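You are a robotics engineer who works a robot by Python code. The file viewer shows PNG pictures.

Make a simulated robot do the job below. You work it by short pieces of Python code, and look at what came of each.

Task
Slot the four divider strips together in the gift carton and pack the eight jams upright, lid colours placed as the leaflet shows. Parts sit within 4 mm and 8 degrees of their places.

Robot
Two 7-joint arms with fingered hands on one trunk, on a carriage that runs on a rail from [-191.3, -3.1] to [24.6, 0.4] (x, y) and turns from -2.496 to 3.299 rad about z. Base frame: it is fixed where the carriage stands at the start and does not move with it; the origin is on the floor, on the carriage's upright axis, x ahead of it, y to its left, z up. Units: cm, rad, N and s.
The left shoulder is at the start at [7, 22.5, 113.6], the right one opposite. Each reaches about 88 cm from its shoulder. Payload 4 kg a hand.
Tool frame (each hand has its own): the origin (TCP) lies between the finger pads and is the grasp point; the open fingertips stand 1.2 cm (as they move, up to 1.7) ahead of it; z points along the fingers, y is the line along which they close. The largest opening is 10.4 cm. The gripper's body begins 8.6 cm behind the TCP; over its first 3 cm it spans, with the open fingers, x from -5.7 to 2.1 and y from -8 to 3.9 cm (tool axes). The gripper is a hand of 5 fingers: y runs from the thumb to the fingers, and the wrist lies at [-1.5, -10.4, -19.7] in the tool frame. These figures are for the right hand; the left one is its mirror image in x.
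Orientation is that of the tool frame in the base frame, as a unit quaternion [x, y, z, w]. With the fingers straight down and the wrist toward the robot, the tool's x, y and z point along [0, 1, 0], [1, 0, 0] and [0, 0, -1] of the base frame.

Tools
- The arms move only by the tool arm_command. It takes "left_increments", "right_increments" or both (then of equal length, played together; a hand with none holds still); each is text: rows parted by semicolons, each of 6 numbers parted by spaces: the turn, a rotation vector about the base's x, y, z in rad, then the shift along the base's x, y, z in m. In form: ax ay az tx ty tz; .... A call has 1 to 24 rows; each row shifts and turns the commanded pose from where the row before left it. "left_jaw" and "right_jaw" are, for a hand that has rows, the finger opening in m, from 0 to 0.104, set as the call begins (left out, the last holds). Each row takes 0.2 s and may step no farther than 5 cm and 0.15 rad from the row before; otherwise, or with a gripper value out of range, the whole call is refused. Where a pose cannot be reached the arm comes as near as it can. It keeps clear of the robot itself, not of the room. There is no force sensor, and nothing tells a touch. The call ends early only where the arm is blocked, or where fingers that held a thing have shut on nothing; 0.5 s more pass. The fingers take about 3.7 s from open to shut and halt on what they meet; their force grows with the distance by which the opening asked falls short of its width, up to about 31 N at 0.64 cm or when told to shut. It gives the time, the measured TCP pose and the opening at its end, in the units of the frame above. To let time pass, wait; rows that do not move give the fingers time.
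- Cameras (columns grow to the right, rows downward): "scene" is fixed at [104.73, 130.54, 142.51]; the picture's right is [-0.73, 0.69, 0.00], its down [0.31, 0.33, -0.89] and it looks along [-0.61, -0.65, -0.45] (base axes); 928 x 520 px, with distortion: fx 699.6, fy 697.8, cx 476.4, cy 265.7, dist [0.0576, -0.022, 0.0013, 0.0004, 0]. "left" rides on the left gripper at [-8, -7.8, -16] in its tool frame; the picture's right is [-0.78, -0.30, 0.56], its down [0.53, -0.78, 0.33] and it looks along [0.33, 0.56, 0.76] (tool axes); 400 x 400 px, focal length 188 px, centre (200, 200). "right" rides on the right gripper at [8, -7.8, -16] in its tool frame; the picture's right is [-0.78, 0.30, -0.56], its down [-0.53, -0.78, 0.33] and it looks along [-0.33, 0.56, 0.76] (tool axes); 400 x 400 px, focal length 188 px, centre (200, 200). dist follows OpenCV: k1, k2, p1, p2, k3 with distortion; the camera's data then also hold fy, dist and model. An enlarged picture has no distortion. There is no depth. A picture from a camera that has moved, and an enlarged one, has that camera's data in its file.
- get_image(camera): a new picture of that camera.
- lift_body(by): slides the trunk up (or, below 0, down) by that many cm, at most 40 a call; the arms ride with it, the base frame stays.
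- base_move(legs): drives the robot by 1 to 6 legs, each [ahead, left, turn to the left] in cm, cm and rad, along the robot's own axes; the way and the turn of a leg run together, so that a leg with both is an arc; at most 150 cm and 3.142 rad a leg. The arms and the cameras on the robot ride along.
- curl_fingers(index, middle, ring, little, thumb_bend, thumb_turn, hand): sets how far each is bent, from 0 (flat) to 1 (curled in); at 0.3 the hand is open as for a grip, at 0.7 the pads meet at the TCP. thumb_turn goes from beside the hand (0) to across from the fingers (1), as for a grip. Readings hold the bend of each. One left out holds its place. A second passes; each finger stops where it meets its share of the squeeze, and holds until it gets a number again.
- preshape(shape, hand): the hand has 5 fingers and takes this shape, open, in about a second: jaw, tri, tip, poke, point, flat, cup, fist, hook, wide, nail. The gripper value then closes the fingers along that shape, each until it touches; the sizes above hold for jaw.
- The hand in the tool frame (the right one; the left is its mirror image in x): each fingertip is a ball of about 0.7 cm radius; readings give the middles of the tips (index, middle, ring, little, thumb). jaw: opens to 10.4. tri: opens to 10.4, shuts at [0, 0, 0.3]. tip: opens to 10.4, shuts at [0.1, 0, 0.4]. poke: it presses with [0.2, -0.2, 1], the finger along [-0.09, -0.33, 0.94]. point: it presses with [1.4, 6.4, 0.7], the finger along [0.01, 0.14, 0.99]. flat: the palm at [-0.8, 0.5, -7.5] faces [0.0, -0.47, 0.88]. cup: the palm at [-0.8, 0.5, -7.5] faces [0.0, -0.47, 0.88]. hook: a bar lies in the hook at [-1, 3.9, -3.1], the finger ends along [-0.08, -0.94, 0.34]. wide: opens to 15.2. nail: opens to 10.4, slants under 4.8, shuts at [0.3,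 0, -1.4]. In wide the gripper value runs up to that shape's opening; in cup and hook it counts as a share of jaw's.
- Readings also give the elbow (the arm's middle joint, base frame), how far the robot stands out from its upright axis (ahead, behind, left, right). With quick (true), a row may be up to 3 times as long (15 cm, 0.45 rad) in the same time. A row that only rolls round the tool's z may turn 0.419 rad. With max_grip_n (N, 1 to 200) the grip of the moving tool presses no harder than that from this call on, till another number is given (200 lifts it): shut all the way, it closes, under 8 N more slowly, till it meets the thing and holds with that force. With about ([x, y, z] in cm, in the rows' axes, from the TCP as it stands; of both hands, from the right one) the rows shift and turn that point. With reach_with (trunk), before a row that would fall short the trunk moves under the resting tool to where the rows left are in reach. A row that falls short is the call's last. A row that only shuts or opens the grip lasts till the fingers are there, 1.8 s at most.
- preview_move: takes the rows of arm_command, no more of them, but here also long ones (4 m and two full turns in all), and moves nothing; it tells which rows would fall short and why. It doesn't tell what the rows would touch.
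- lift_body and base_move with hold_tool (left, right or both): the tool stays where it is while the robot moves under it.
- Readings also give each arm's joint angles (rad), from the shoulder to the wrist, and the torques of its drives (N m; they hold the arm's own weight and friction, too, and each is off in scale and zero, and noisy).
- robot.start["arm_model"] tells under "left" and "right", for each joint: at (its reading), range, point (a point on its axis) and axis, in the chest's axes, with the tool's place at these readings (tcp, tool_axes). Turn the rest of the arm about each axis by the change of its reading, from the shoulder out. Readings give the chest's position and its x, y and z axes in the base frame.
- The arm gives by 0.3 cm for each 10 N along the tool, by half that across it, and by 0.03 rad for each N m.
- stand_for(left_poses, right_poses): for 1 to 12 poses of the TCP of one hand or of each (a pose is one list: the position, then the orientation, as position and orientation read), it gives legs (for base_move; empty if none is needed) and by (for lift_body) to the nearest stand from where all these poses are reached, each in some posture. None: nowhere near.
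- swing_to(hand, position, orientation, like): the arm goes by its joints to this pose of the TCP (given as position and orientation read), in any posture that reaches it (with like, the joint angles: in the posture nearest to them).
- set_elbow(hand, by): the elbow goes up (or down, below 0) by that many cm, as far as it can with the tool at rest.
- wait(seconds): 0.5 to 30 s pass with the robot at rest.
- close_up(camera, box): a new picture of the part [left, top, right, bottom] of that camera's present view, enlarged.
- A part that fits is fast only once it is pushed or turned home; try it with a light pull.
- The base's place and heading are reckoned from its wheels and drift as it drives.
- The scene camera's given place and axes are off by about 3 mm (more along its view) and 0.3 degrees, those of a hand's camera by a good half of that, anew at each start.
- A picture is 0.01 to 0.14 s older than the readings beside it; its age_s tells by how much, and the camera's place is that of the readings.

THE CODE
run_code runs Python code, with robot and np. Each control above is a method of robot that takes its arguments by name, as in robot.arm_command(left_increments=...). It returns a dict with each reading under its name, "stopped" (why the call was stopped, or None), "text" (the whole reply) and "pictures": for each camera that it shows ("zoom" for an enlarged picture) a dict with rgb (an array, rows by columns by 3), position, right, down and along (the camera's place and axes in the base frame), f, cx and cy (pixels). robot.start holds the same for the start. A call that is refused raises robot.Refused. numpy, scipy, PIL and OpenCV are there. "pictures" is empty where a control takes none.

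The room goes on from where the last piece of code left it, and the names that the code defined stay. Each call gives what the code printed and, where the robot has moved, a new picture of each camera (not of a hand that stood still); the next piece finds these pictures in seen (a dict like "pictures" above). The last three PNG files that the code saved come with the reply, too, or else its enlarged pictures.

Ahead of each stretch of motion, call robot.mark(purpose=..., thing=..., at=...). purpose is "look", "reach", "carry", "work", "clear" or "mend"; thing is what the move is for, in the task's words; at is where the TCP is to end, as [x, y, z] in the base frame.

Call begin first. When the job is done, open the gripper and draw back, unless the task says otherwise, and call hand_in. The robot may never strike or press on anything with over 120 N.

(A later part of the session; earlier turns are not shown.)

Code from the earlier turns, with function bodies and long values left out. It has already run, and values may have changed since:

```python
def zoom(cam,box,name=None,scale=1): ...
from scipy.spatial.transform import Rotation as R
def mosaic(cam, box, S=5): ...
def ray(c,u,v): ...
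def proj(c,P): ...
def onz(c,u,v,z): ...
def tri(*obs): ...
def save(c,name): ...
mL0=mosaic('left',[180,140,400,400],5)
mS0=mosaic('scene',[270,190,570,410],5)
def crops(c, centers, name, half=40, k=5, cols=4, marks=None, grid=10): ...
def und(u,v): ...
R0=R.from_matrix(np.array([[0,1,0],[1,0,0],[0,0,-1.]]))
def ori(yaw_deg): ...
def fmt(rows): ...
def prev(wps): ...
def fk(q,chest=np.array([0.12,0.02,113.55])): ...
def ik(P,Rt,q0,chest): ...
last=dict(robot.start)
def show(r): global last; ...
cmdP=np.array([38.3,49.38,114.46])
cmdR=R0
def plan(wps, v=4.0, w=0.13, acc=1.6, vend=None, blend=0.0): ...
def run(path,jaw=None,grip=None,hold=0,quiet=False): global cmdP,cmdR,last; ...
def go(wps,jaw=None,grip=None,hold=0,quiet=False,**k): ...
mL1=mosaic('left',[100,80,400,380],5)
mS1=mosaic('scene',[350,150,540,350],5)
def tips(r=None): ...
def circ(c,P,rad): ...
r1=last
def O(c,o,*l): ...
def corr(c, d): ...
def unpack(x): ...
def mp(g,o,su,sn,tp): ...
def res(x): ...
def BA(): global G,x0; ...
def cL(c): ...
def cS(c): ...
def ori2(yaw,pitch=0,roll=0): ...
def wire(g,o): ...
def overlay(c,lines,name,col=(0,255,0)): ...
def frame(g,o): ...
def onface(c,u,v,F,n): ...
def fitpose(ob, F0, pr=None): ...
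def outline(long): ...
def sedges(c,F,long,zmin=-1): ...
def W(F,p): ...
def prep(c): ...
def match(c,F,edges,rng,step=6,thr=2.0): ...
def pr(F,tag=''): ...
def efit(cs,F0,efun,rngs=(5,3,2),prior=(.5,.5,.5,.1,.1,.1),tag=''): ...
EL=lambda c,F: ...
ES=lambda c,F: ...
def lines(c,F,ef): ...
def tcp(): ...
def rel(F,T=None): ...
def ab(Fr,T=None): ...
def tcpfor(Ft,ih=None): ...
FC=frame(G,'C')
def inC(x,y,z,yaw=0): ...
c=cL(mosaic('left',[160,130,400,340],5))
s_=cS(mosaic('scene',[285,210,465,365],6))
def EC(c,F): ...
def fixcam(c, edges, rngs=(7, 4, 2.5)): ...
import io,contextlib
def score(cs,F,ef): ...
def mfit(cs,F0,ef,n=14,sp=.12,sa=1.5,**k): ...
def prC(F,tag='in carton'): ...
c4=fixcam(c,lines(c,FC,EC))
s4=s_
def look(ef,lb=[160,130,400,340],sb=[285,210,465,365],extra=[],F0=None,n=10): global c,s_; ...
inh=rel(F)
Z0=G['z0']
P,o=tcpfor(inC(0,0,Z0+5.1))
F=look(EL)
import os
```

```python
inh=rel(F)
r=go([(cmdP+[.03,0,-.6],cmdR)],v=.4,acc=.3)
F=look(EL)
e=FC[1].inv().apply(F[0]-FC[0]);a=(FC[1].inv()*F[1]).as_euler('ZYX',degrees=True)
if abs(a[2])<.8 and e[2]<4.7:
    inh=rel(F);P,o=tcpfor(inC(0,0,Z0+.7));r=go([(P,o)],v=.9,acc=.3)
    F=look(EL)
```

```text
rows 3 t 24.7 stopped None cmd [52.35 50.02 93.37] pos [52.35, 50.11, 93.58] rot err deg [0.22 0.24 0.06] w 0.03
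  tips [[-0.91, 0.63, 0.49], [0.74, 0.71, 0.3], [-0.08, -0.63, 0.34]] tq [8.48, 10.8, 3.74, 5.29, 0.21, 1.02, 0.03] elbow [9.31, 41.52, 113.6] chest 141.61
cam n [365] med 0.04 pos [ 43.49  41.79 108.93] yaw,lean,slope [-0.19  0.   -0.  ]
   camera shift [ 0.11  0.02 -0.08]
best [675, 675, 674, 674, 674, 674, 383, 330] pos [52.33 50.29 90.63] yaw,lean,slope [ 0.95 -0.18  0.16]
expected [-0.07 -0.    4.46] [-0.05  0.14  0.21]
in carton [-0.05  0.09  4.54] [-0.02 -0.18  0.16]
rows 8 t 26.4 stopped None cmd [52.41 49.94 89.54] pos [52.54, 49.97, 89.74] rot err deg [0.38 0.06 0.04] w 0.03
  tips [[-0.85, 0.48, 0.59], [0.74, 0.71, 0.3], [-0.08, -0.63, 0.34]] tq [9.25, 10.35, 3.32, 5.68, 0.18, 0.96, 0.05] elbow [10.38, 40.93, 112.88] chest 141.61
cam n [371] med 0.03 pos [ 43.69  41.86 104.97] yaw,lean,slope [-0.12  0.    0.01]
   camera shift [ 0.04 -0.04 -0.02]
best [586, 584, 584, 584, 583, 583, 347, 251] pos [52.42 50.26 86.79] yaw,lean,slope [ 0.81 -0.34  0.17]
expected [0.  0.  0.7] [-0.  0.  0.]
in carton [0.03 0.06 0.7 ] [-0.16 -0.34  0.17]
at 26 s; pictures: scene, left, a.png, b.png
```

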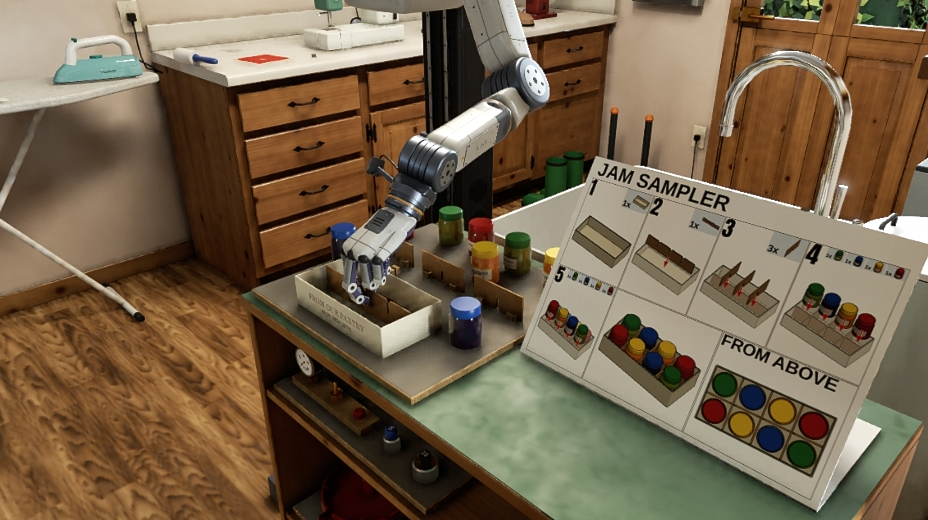

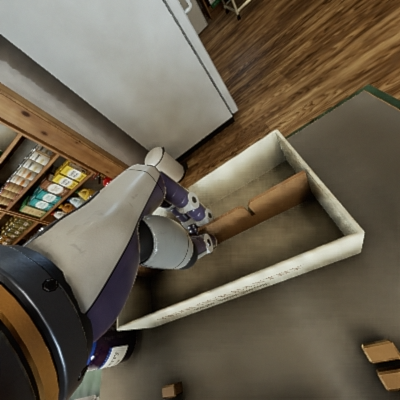

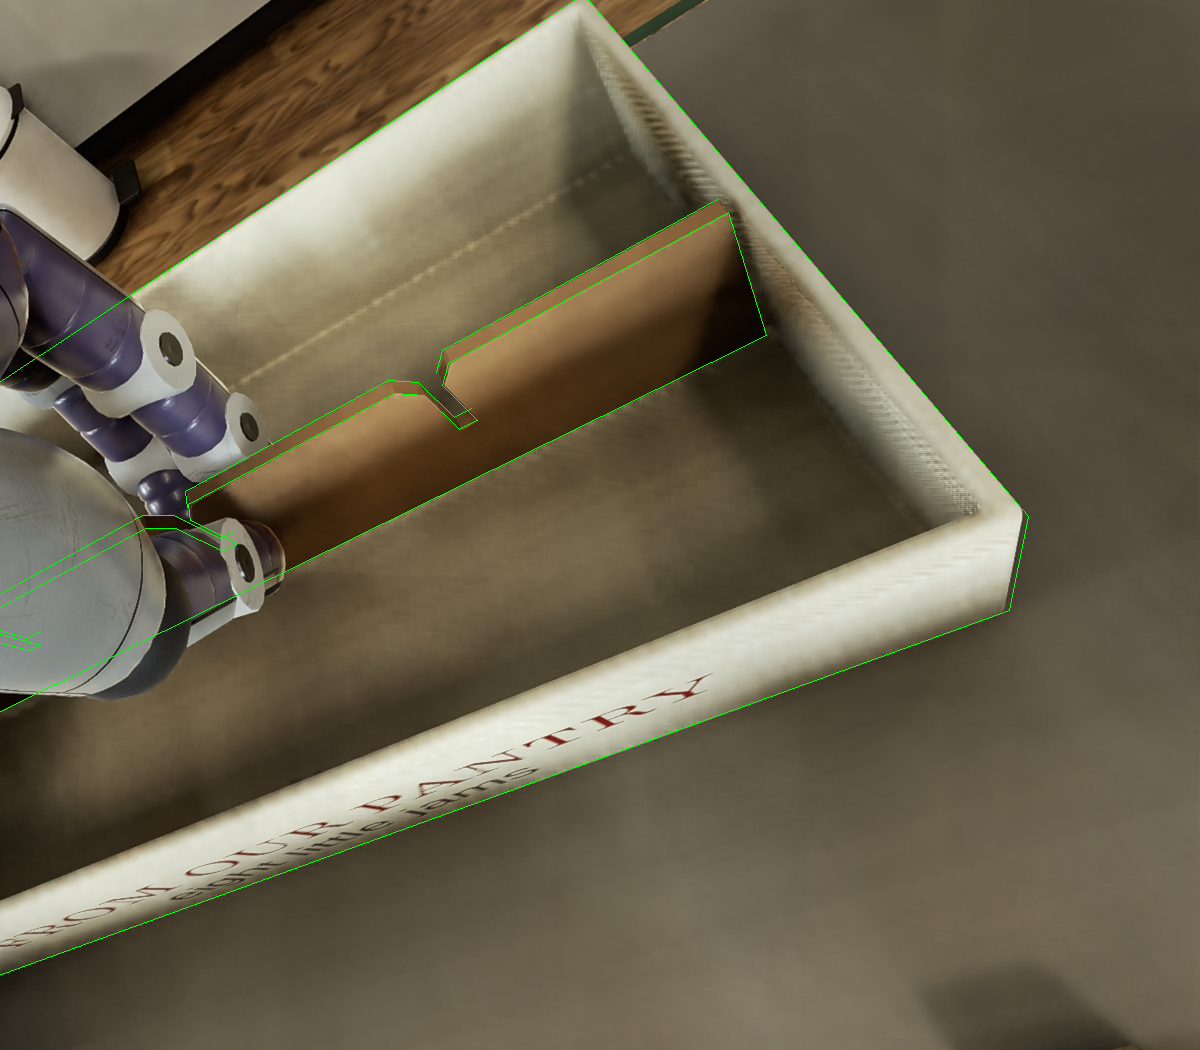

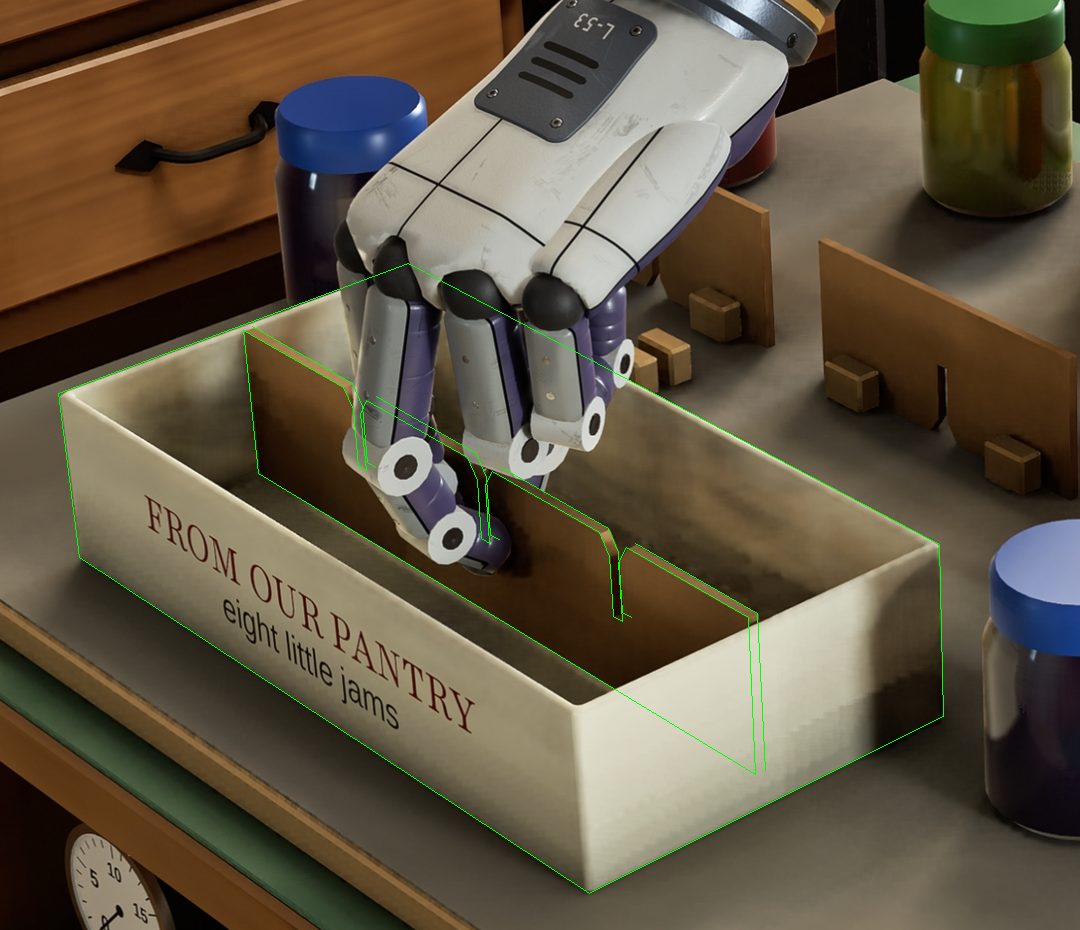

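```python
print('floor',onface(c,400,288,FC,5.32),onface(c,500,229,FC,5.32))
inh=rel(F);P,o=tcpfor(inC(0,0.02,Z0+.22));r=go([(P,o)],v=.25,acc=.2)
F=look(EL);os.remove('a.png')
```

```text
floor [ 5.32 -4.92  0.45] [ 5.32 -7.59  0.44]
rows 3 t 27.2 stopped None cmd [52.4  49.91 89.06] pos [52.52, 49.92, 89.35] rot err deg [ 0.15 -0.2  -0.22] w 0.03
  tips [[-0.85, 0.48, 0.59], [0.93, 0.77, 0.39], [-0.08, -0.63, 0.34]] tq [7.2, 8.73, 2.46, 4.81, 0.09, 0.56, 0.1] elbow [10.41, 40.64, 113.12] chest 141.55
cam n [372] med 0.03 pos [ 43.79  41.67 104.51] yaw,lean,slope [-0.01  0.01 -0.01]
   camera shift [0.06 0.07 0.1 ]
best [421, 420, 417, 412, 375, 348, 333, 321] pos [52.52 50.12 86.33] yaw,lean,slope [ 0.86 -3.26 -0.02]
expected [0.   0.02 0.22] [0. 0. 0.]
in carton [ 0.14 -0.08  0.25] [-0.11 -3.26 -0.02]
at 27 s; pictures: scene, left, b.png
```

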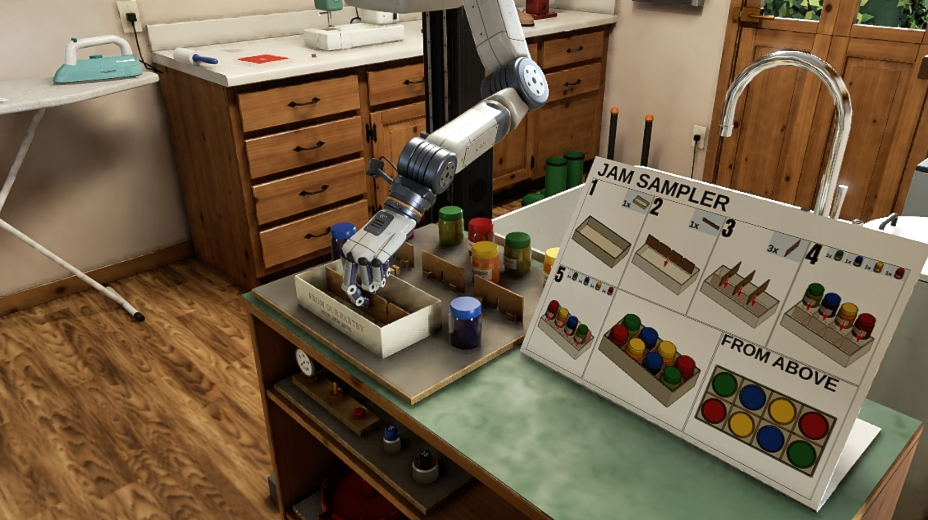

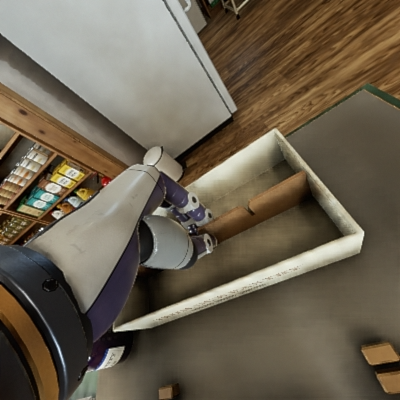

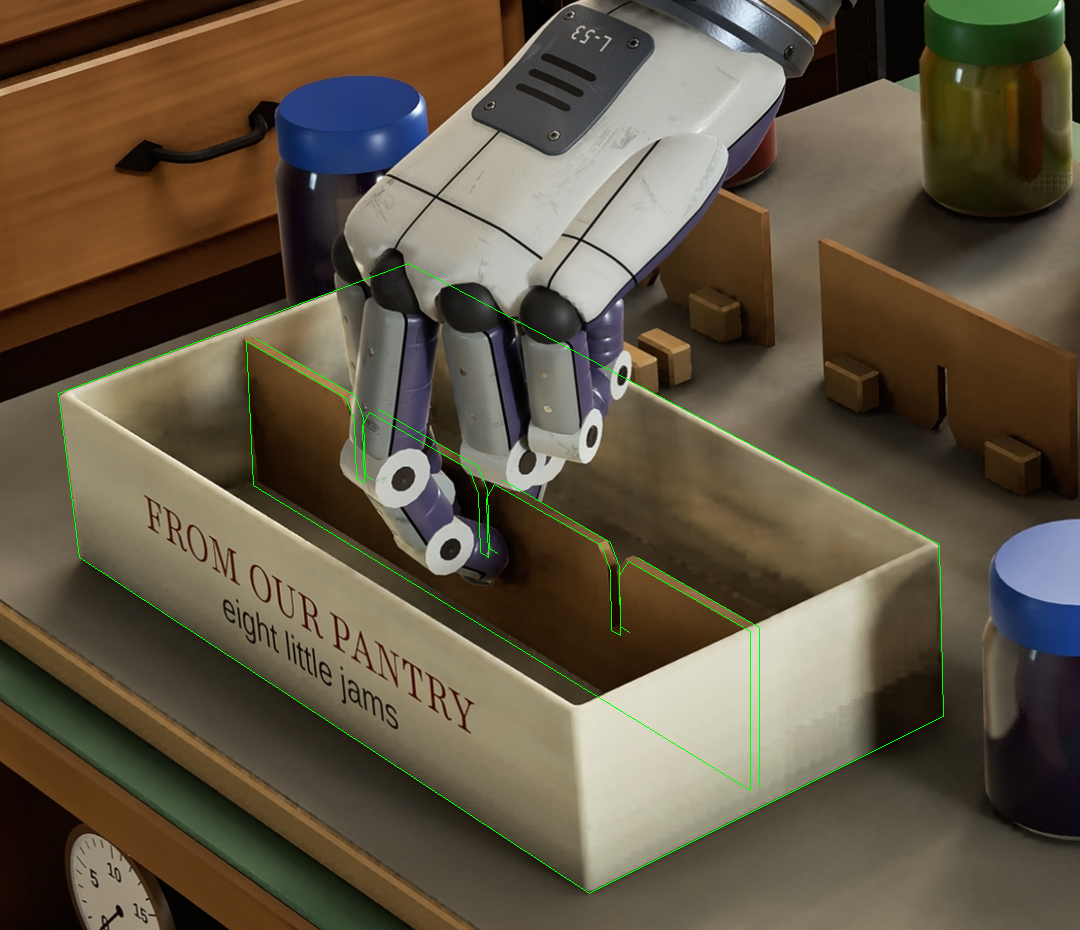

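```python
F=mfit([c,s_],inC(0.05,0.03,Z0+.4),EL,n=25);prC(F)
overlay(c,lines(c,F,EL),'a.png')
```

```text
best [589, 588, 588, 587, 587, 587, 587, 586] pos [52.43 50.18 86.5 ] yaw,lean,slope [ 0.88  0.15 -0.04]
in carton [ 0.05 -0.02  0.41] [-0.08  0.15 -0.04]
at 27 s; pictures: a.png
```

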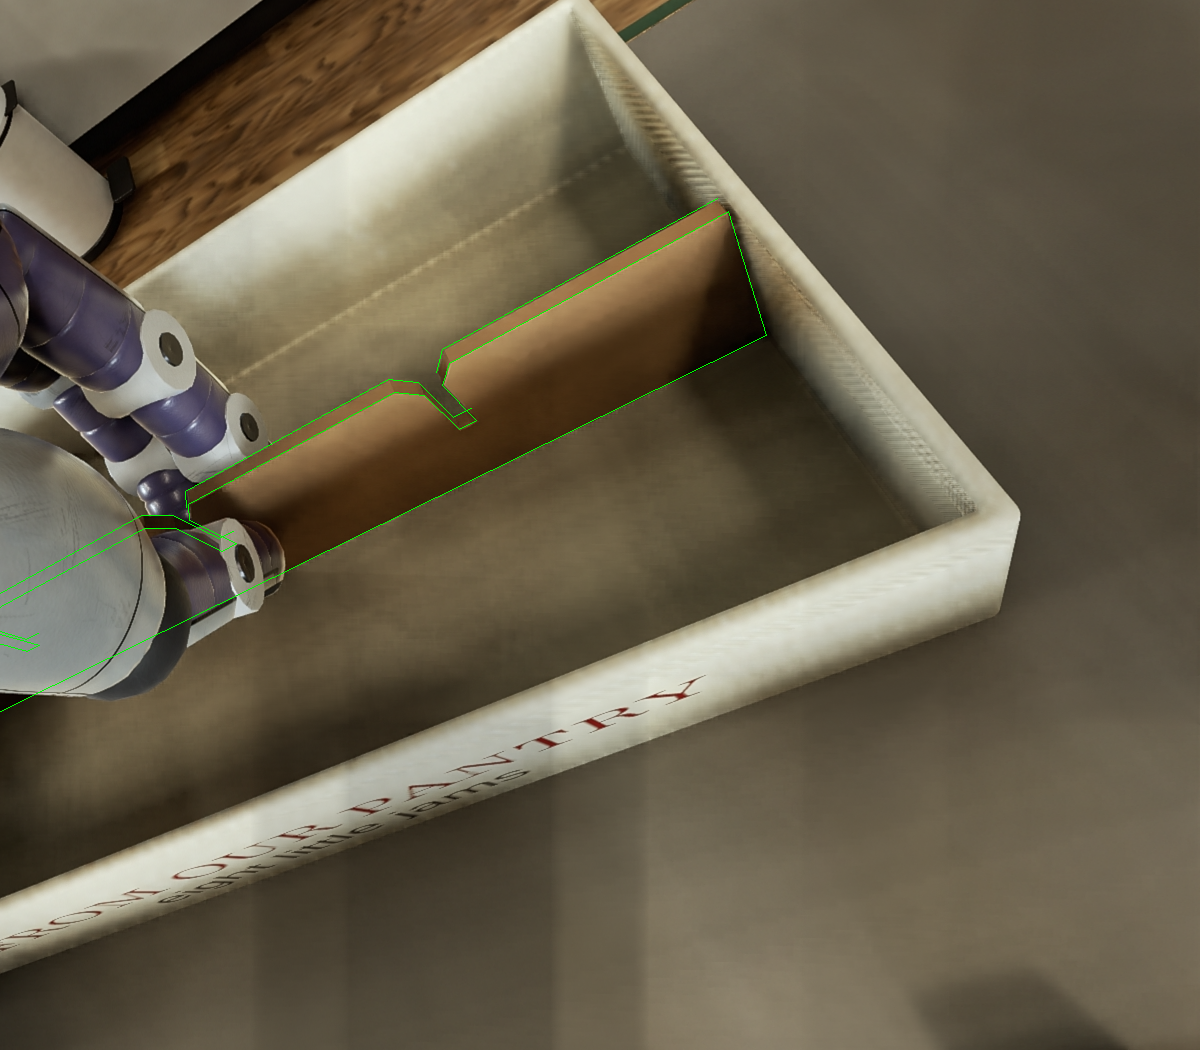

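```python
robot.mark(purpose='clear',thing='long divider strip',at=[52.4,49.9,94])
r=run([],jaw=1.6,hold=1)
FLc=look(EL,F0=F,n=16);os.remove('b.png')
```

```text
rows 1 t 28.5 stopped None cmd [52.4  49.91 89.06] pos [52.41, 49.91, 89.18] rot err deg [ 0.07 -0.13 -0.3 ] w 1.8
  tips [[-0.94, 1.52, 0.41], [0.9, 1.47, 0.29], [0.02, -1.66, 0.31]] tq [8.81, 11.05, 3.34, 5.4, 0.16, 0.89, 0.05] elbow [10.23, 40.59, 112.97] chest 141.55
cam n [345] med 0.22 pos [ 43.83  41.76 104.34] yaw,lean,slope [-0.09 -0.   -0.  ]
   camera shift [-0.08  0.03  0.16]
best [546, 546, 546, 495, 495, 461, 414, 398] pos [52.35 50.11 86.45] yaw,lean,slope [ 0.89  0.31 -0.03]
expected [0.   0.02 0.22] [0. 0. 0.]
in carton [-0.03 -0.09  0.36] [-0.07  0.31 -0.03]
at 29 s; pictures: scene, left, a.png
```

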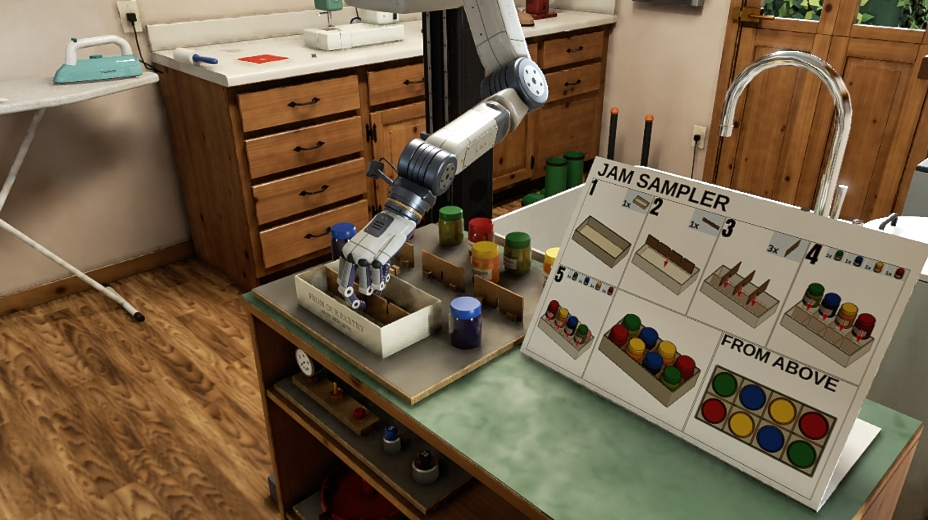

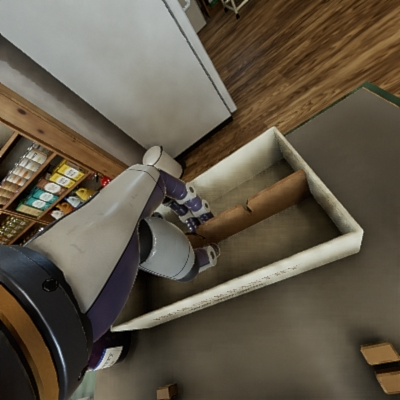

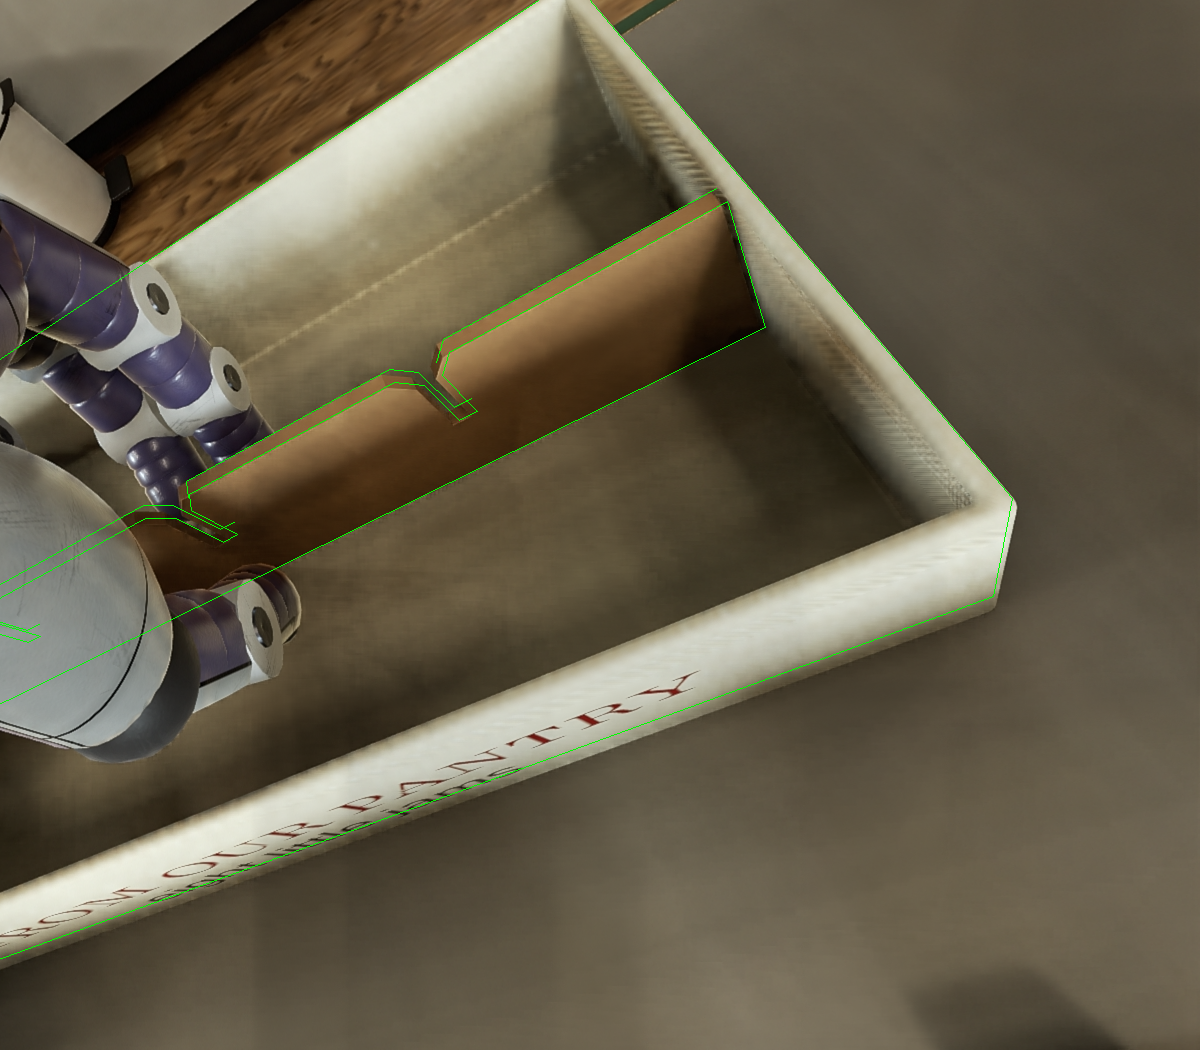

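```python
def fixcam(c,edges,n=8):
    o=np.array(c['position'],float);E=[e-o for e in edges];ef=lambda c,F:E;rg=np.random.default_rng(1);out=[]
    for i in range(n):
        with contextlib.redirect_stdout(io.StringIO()):
            F=efit([c],(o+(rg.normal(0,.09,3) if i else 0),R.identity()),ef,rngs=(7,4,2.5),prior=(.012,.012,.012,.0002,.0002,.0002))
        out.append((score([c],F,ef)-30*((F[0]-o)**2).sum()/.04*.2,F))
    out.sort(key=lambda a:-a[0]);F=out[0][1]
    e=dict(c);Ri=F[1].inv();e.update(position=o+Ri.apply(o-F[0]),right=Ri.apply(c['right']),down=Ri.apply(c['down']),along=Ri.apply(c['along']))
    print('   camera shift',(e['position']-o).round(2),[int(a[0]) for a in out]);return e
print(inh[0],(R0*inh[1]).as_euler('ZYX',degrees=True),(cmdR*R0.inv()).as_euler('ZYX',degrees=True))
FS={k:frame(G,k) for k in('S1','S2','S3')}
og=ori2(2.3,-5.2)
P=FS['S2'][0]*[1,1,0]+[0,0,89.0]
robot.mark(purpose='reach',thing='short divider strip',at=P.round(1).tolist())
r=go([(cmdP*[1,1,0]+[0,0,95.0],cmdR),(P+[0,0,5.5],og),(P,og)],v=3,acc=.6,blend=2.2)
cpre=cL(mosaic('left',[160,160,385,310],5));overlay(cpre,lines(cpre,FS['S2'],ES)+lines(cpre,FS['S1'],ES),'a.png')
F=mfit([cpre],FS['S2'],ES,n=6);print('strip in tool frame (reading)',rel(F,(np.array(last['left_position']),cmdR))[0].round(2), 'grip point',rel((W(F,(0,0,2.55)),F[1]),(np.array(last['left_position']),cmdR))[0].round(2))
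```

```text
[ 0.38123869 -0.22527835  2.73022923] [-2.68984749  4.92041864  1.27599345] [ 3.77658157 -4.85366733 -1.51064535]
rows 14 t 31.8 stopped None cmd [36.63 49.94 89.  ] pos [36.82, 49.99, 89.06] rot err deg [-0.19  0.09 -0.04] w 1.75
  tips [[-0.94, 1.52, 0.41], [0.9, 1.47, 0.29], [0.02, -1.66, 0.31]] tq [0.98, 8.77, 4.45, 5.16, 0.07, 0.76, 0.11] elbow [-4.62, 39.95, 114.7] chest 141.56
best [179, 179, 179, 179, 177, 66] pos [36.66 50.07 86.11] yaw,lean,slope [0.93 0.14 0.13]
strip in tool frame (reading) [ 0.09 -0.42  2.92] grip point [ 0.08 -0.18  0.38]
at 32 s; pictures: scene, left, a.png
```

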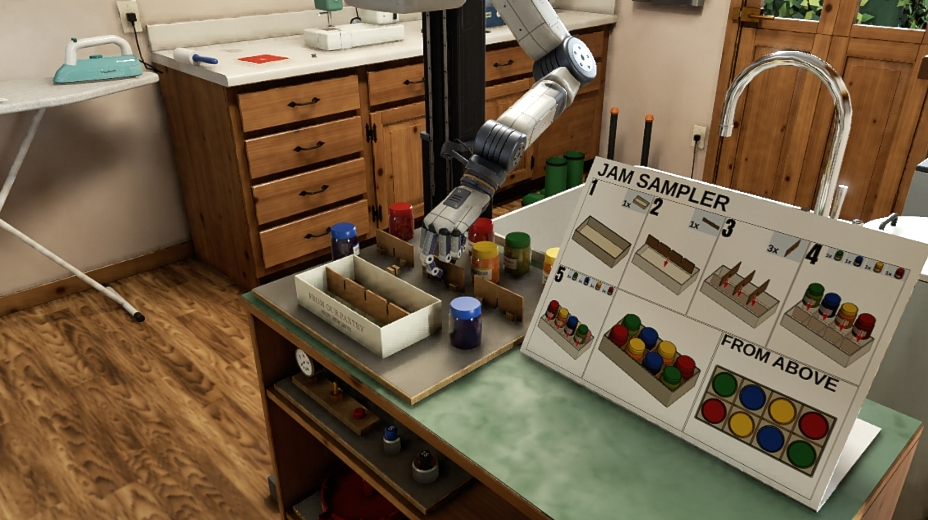

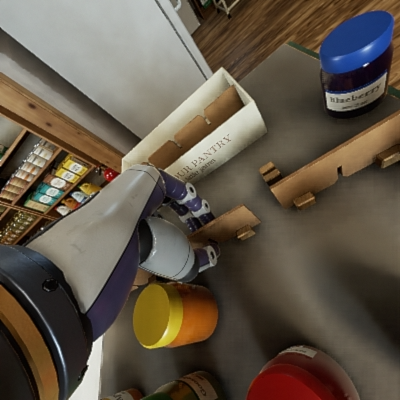

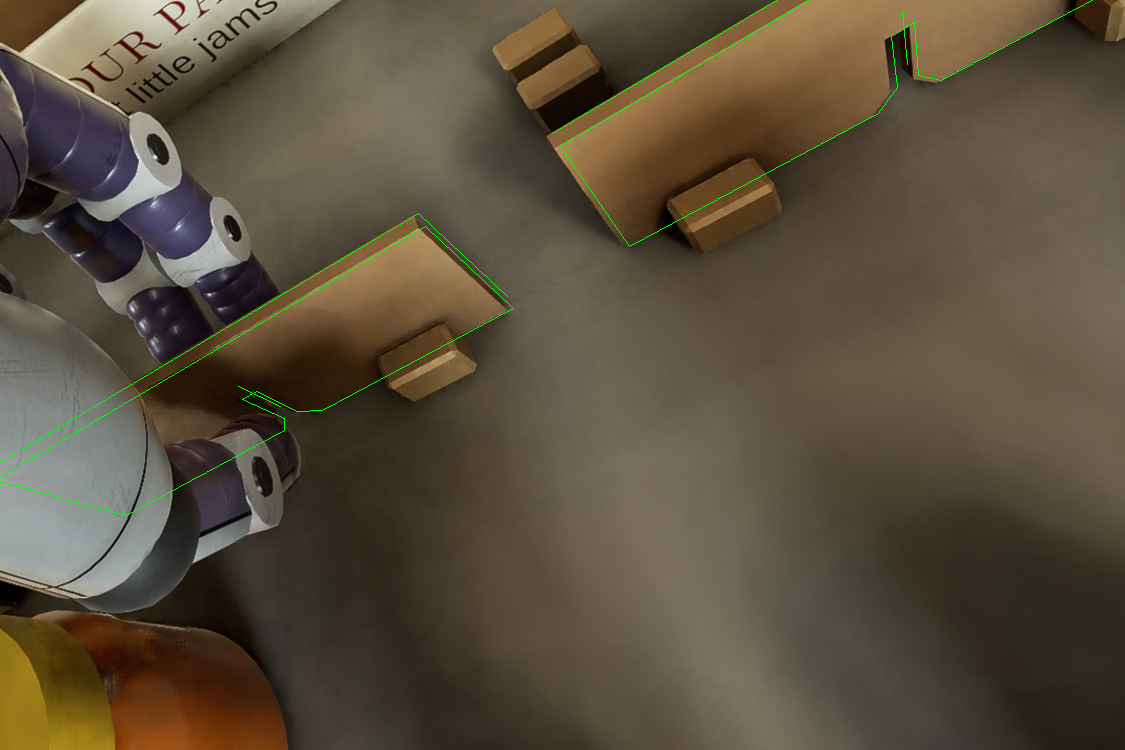

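```python
T1p=(np.array(r1['left_position']),R.from_quat(r1['left_orientation']))
print('thumb IP cap',[onface(cL(mL1),570,903,T1p,x) for x in(-.8,-1,-1.2)])
print('thumb MCP ball',[onface(cL(mL1),425,958,T1p,x) for x in(.3,0,-.3,-.6)])
print('index DIP',onface(cL(mL1),521,607,T1p,-1.65),'PIP',onface(cL(mL1),448,530,T1p,-1.7))
print('middle DIP',onface(cS(mS1),371.5,541,T1p,1.65),'PIP',onface(cS(mS1),339,477,T1p,1.7),'ring PIP',onface(cS(mS1),443,466,T1p,3.5),'little PIP',onface(cS(mS1),498,442,T1p,5.1),onface(cS(mS1),526,411,T1p,4.8))
def lidfit(obsl,P0,tilt=False):
    # fit the upper rim of a lid: obsl cameras; silhouette of far rim and sides
    pass
print('yel1',tri((cS(mS0),1075,282),(cL(mL0),409,842)))
a=mosaic('scene',[400,200,530,310],6);save(a,'a.png')
```

```text
thumb IP cap [array([-0.8 , -3.2 , -1.51]), array([-1.  , -3.33, -1.92]), array([-1.2 , -3.46, -2.32])]
thumb MCP ball [array([ 0.3 , -3.82, -4.4 ]), array([ 0.  , -3.96, -4.82]), array([-0.3 , -4.1 , -5.24]), array([-0.6 , -4.25, -5.66])]
index DIP [-1.65  2.94 -0.78] PIP [-1.7   3.94 -2.94]
middle DIP [ 1.65  3.56 -0.72] PIP [ 1.7   4.78 -3.34] ring PIP [ 3.5   2.16 -3.44] little PIP [ 5.1   1.32 -4.51] [ 4.8  -0.12 -4.98]
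yel1 (array([30.9 , 54.29, 92.52]), [0.01, 0.01])
at 32 s; pictures: a.png
```

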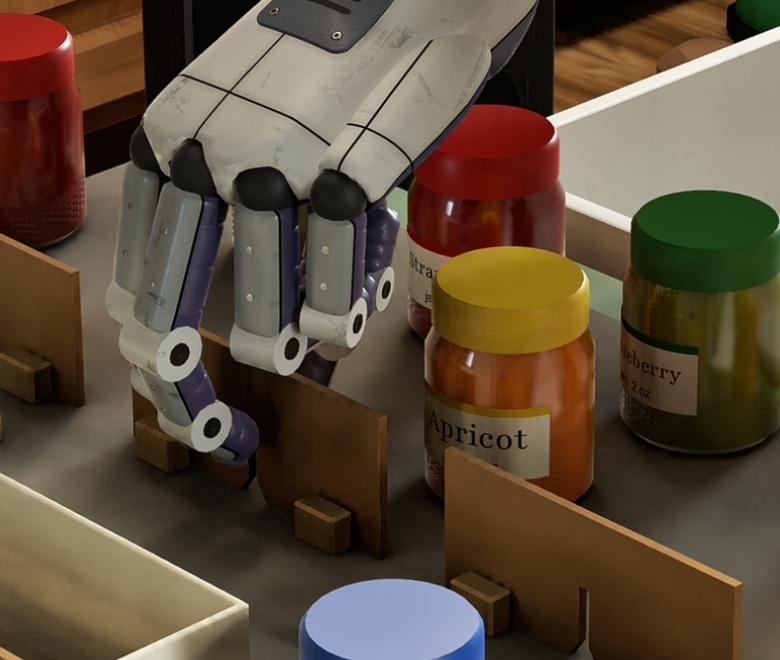

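```python
P=W(FS['S2'],(-.08,-2.5,0))*[1,1,0]+[0,0,89.05]
robot.mark(purpose='reach',thing='short divider strip',at=P.round(1).tolist())
r=go([(P,og)],v=1.2,acc=.6)
r=run([],jaw=0,grip=20,hold=1)
def lookS(F0,static,lb=[160,160,385,310],sb=[380,200,530,330],n=14):
    global c,s_
    c=cL(mosaic('left',lb,5));s_=cS(mosaic('scene',sb,6))
    c=fixcam(c,[l for Fe,e in static for l in lines(c,Fe,e)])
    F=mfit([c,s_],F0,ES,n=n);pr(F0,'was')
    overlay(c,lines(c,F,ES),'a.png');overlay(s_,lines(s_,F,ES),'b.png');return F
F=lookS(FS['S2'],[(FS['S1'],ES),(FC,EC)])
```

```text
rows 4 t 32.9 stopped None cmd [36.59 47.44 89.05] pos [36.83, 47.45, 89.13] rot err deg [-0.19  0.09 -0.04] w 1.75
  tips [[-0.94, 1.52, 0.41], [0.9, 1.47, 0.29], [0.02, -1.66, 0.31]] tq [1.46, 8.45, 3.92, 5.21, 0.12, 0.82, 0.09] elbow [-5.42, 38.29, 113.83] chest 141.56
rows 1 t 34.6 stopped None cmd [36.59 47.44 89.05] pos [36.85, 47.48, 89.13] rot err deg [-0.19  0.09 -0.04] w 0.01
  tips [[-0.79, 0.52, 0.4], [0.67, 0.59, 0.26], [0.04, -0.66, 0.21]] tq [0.97, 7.95, 3.83, 5.07, 0.09, 0.81, 0.05] elbow [-5.24, 38.65, 113.92] chest 141.56
   camera shift [ 0.03 -0.02 -0.07] [278, 277, 276, 276, 276, 274, 274, 273]
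best [269, 269, 268, 258, 230, 203, 201, 197] pos [36.68 50.02 86.22] yaw,lean,slope [ 0.23 -2.25  1.5 ]
was pos [36.63 49.94 86.09] yaw,lean,slope [0.96 0.   0.  ]
at 35 s; pictures: scene, left, a.png, b.png
```

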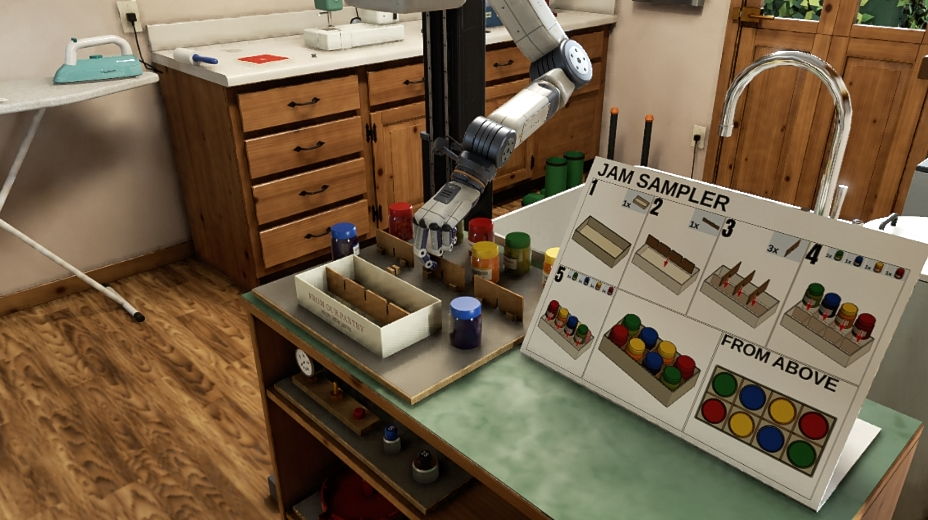

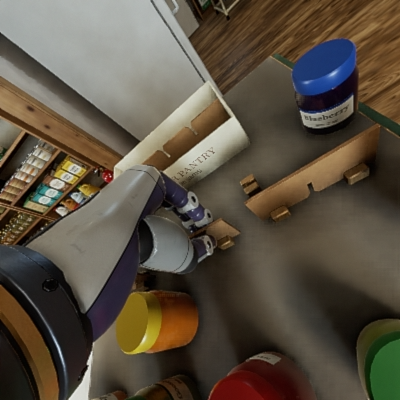

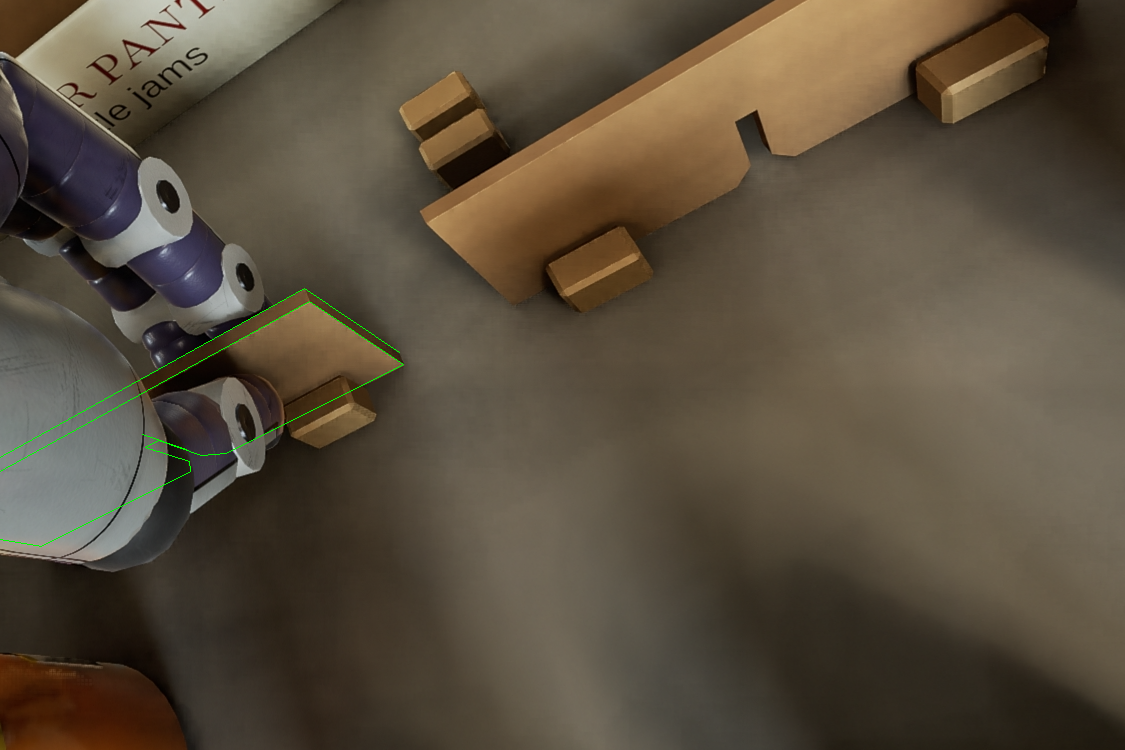

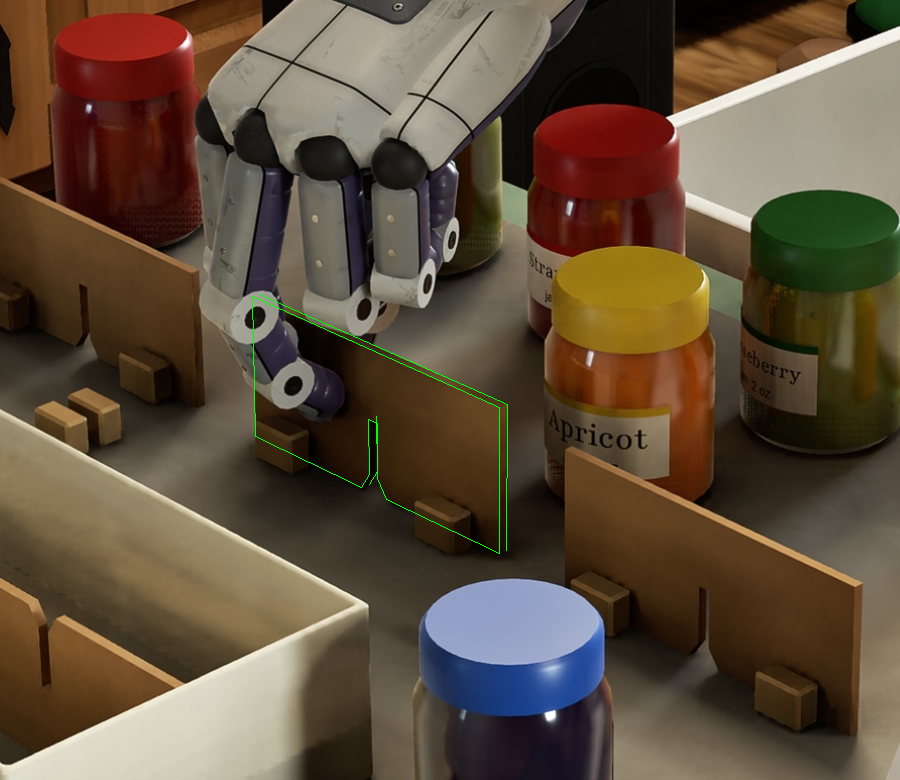

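```python
inh=rel(F)
robot.mark(purpose='carry',thing='short divider strip',at=[54.9,50.3,89.5])
r=go([(cmdP+[.12,0,.5],cmdR),(cmdP+[.15,0,1.8],cmdR)],v=.7,acc=.3,vend=.5)
F=lookS(ab(inh),[(FS['S1'],ES),(FC,EC)])
```

```text
rows 5 t 35.9 stopped None cmd [36.74 47.44 90.85] pos [36.8, 47.36, 91.19] rot err deg [-0.18 -0.07 -0.12] w 0.01
  tips [[-0.79, 0.52, 0.4], [0.67, 0.59, 0.26], [0.04, -0.66, 0.21]] tq [0.85, 8.72, 3.91, 5.22, 0.21, 0.81, 0.08] elbow [-5.49, 38.71, 114.17] chest 141.56
   camera shift [-0.06 -0.02  0.03] [323, 322, 319, 319, 317, 313, 312, 312]
best [309, 309, 309, 309, 257, 251, 247, 229] pos [36.73 50.   88.1 ] yaw,lean,slope [-0.12 -1.4   1.9 ]
was pos [36.83 50.02 88.02] yaw,lean,slope [ 0.23 -2.25  1.5 ]
at 36 s; pictures: scene, left, a.png, b.png
```

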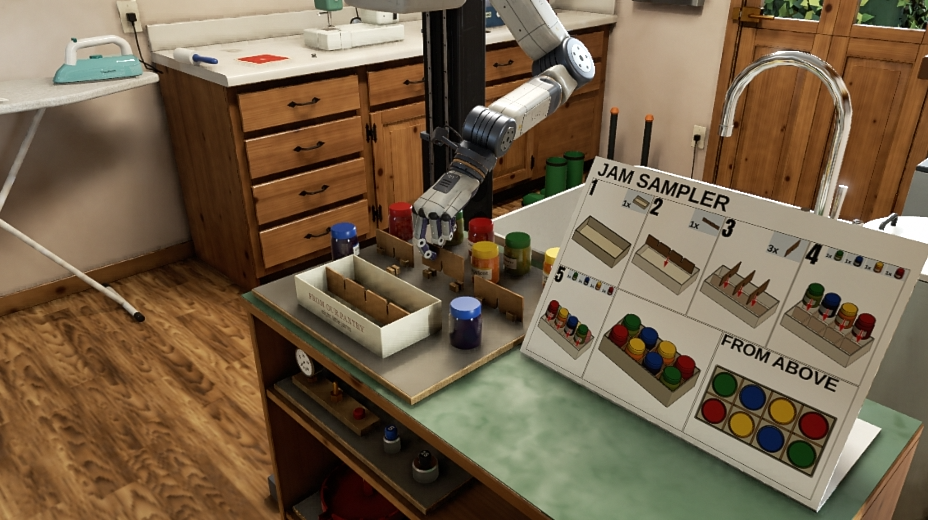

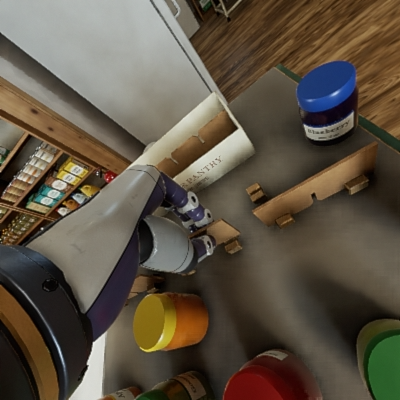

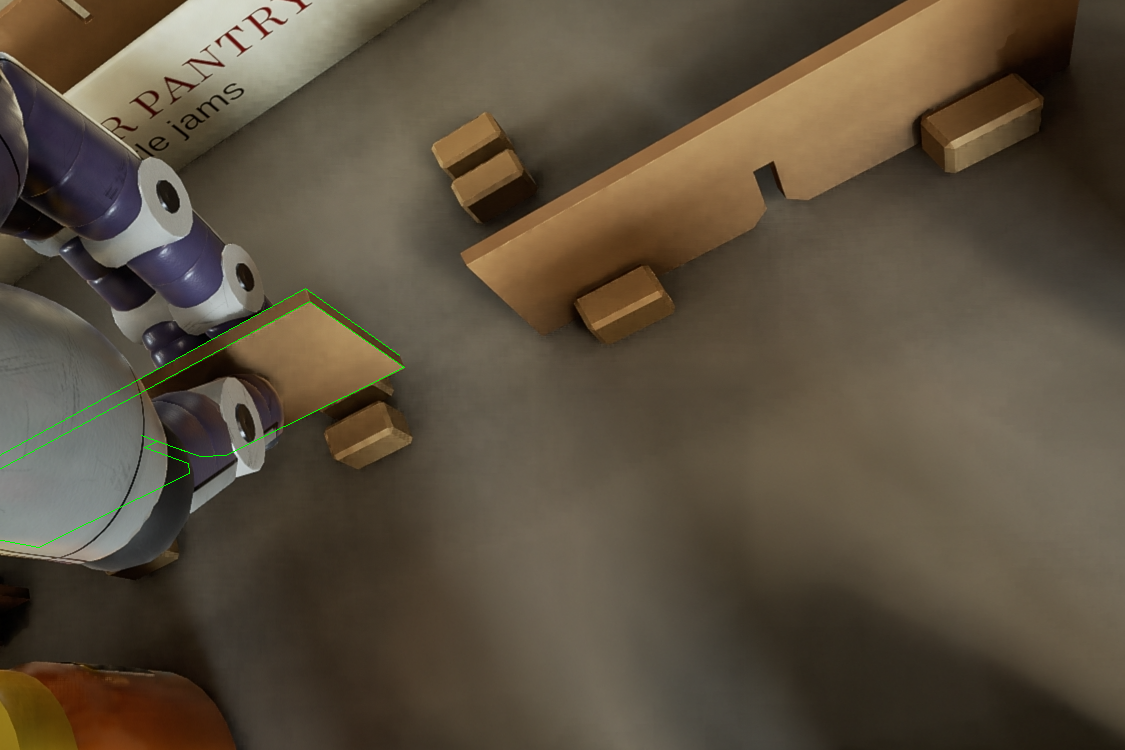

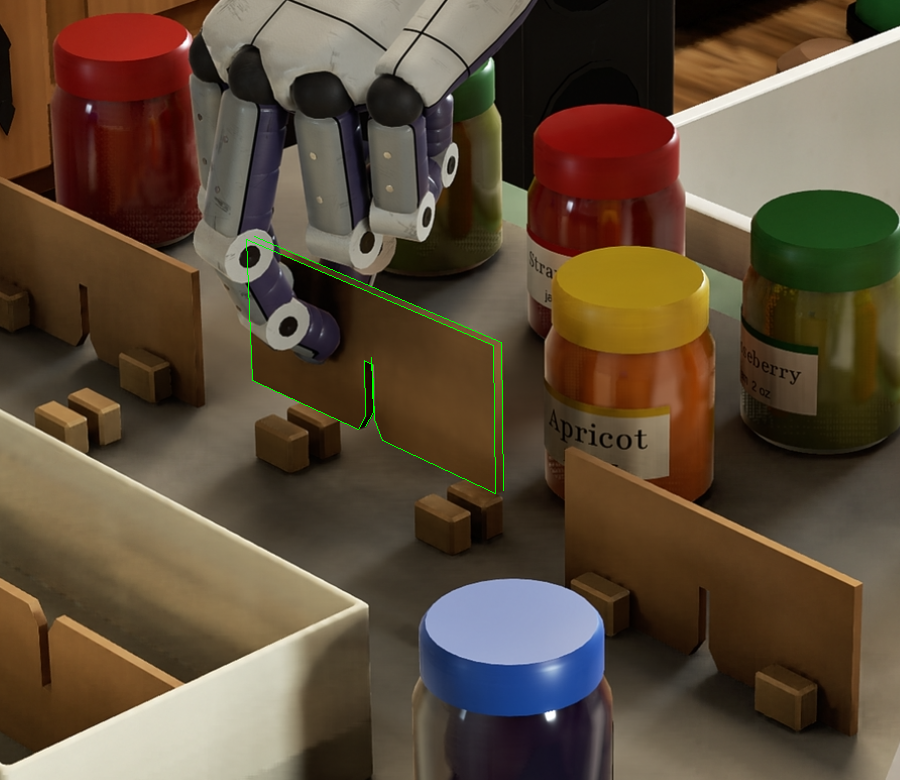

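```python
inh=rel(F)
FLc=inC(0.03,0,Z0+.4)
ELtop=lambda c,F:sedges(c,F,True,zmin=2.0)
P,o=tcpfor(inC(0,0,Z0+5.6,90));print(P)
r=go([(cmdP*[1,1,0]+[0,0,P[2]+1.6],cmdR),(P+[0,0,1.5],o),(P,o)],v=2.5,w=.14,acc=.8,vend=.5,blend=2.2)
LB=[130,120,355,345];SB=[285,230,450,365]
F=look(ES,lb=LB,sb=SB,n=16)
Fl=mfit([c,s_],FLc,EL,n=8);prC(Fl,'long')
overlay(c,lines(c,F,ES)+lines(c,FC,EC)+lines(c,Fl,EL),'a.png')
```

```text
[54.84743917 50.32787198 94.52617976]
rows 18 t 39.8 stopped None cmd [54.85 50.33 94.53] pos [55.06, 50.49, 94.64] rot err deg [ 0.13  0.02 -0.12] w 0.01
  tips [[-1.17, 0.52, 0.44], [0.67, 0.59, 0.26], [-0.03, -0.66, 0.2]] tq [14.32, 6.01, -0.33, 6.25, -0.87, 0.38, 0.08] elbow [22.84, 29.83, 112.13] chest 141.55
   camera shift [-0.12  0.05 -0.09] [256, 256, 255, 255, 254, 253, 253, 186]
best [230, 223, 199, 191, 189, 189, 180, 176] pos [52.47 50.48 91.6 ] yaw,lean,slope [89.23 -1.44 -1.23]
expected [0.  0.  5.6] [90.  0.  0.]
in carton [0.09 0.28 5.51] [88.26 -1.44 -1.23]
best [554, 552, 550, 550, 549, 549, 376, 213] pos [52.4  50.19 86.49] yaw,lean,slope [0.83 0.2  0.01]
long [ 0.01 -0.01  0.4 ] [-0.13  0.2   0.01]
at 40 s; pictures: scene, left, b.png, a.png
```

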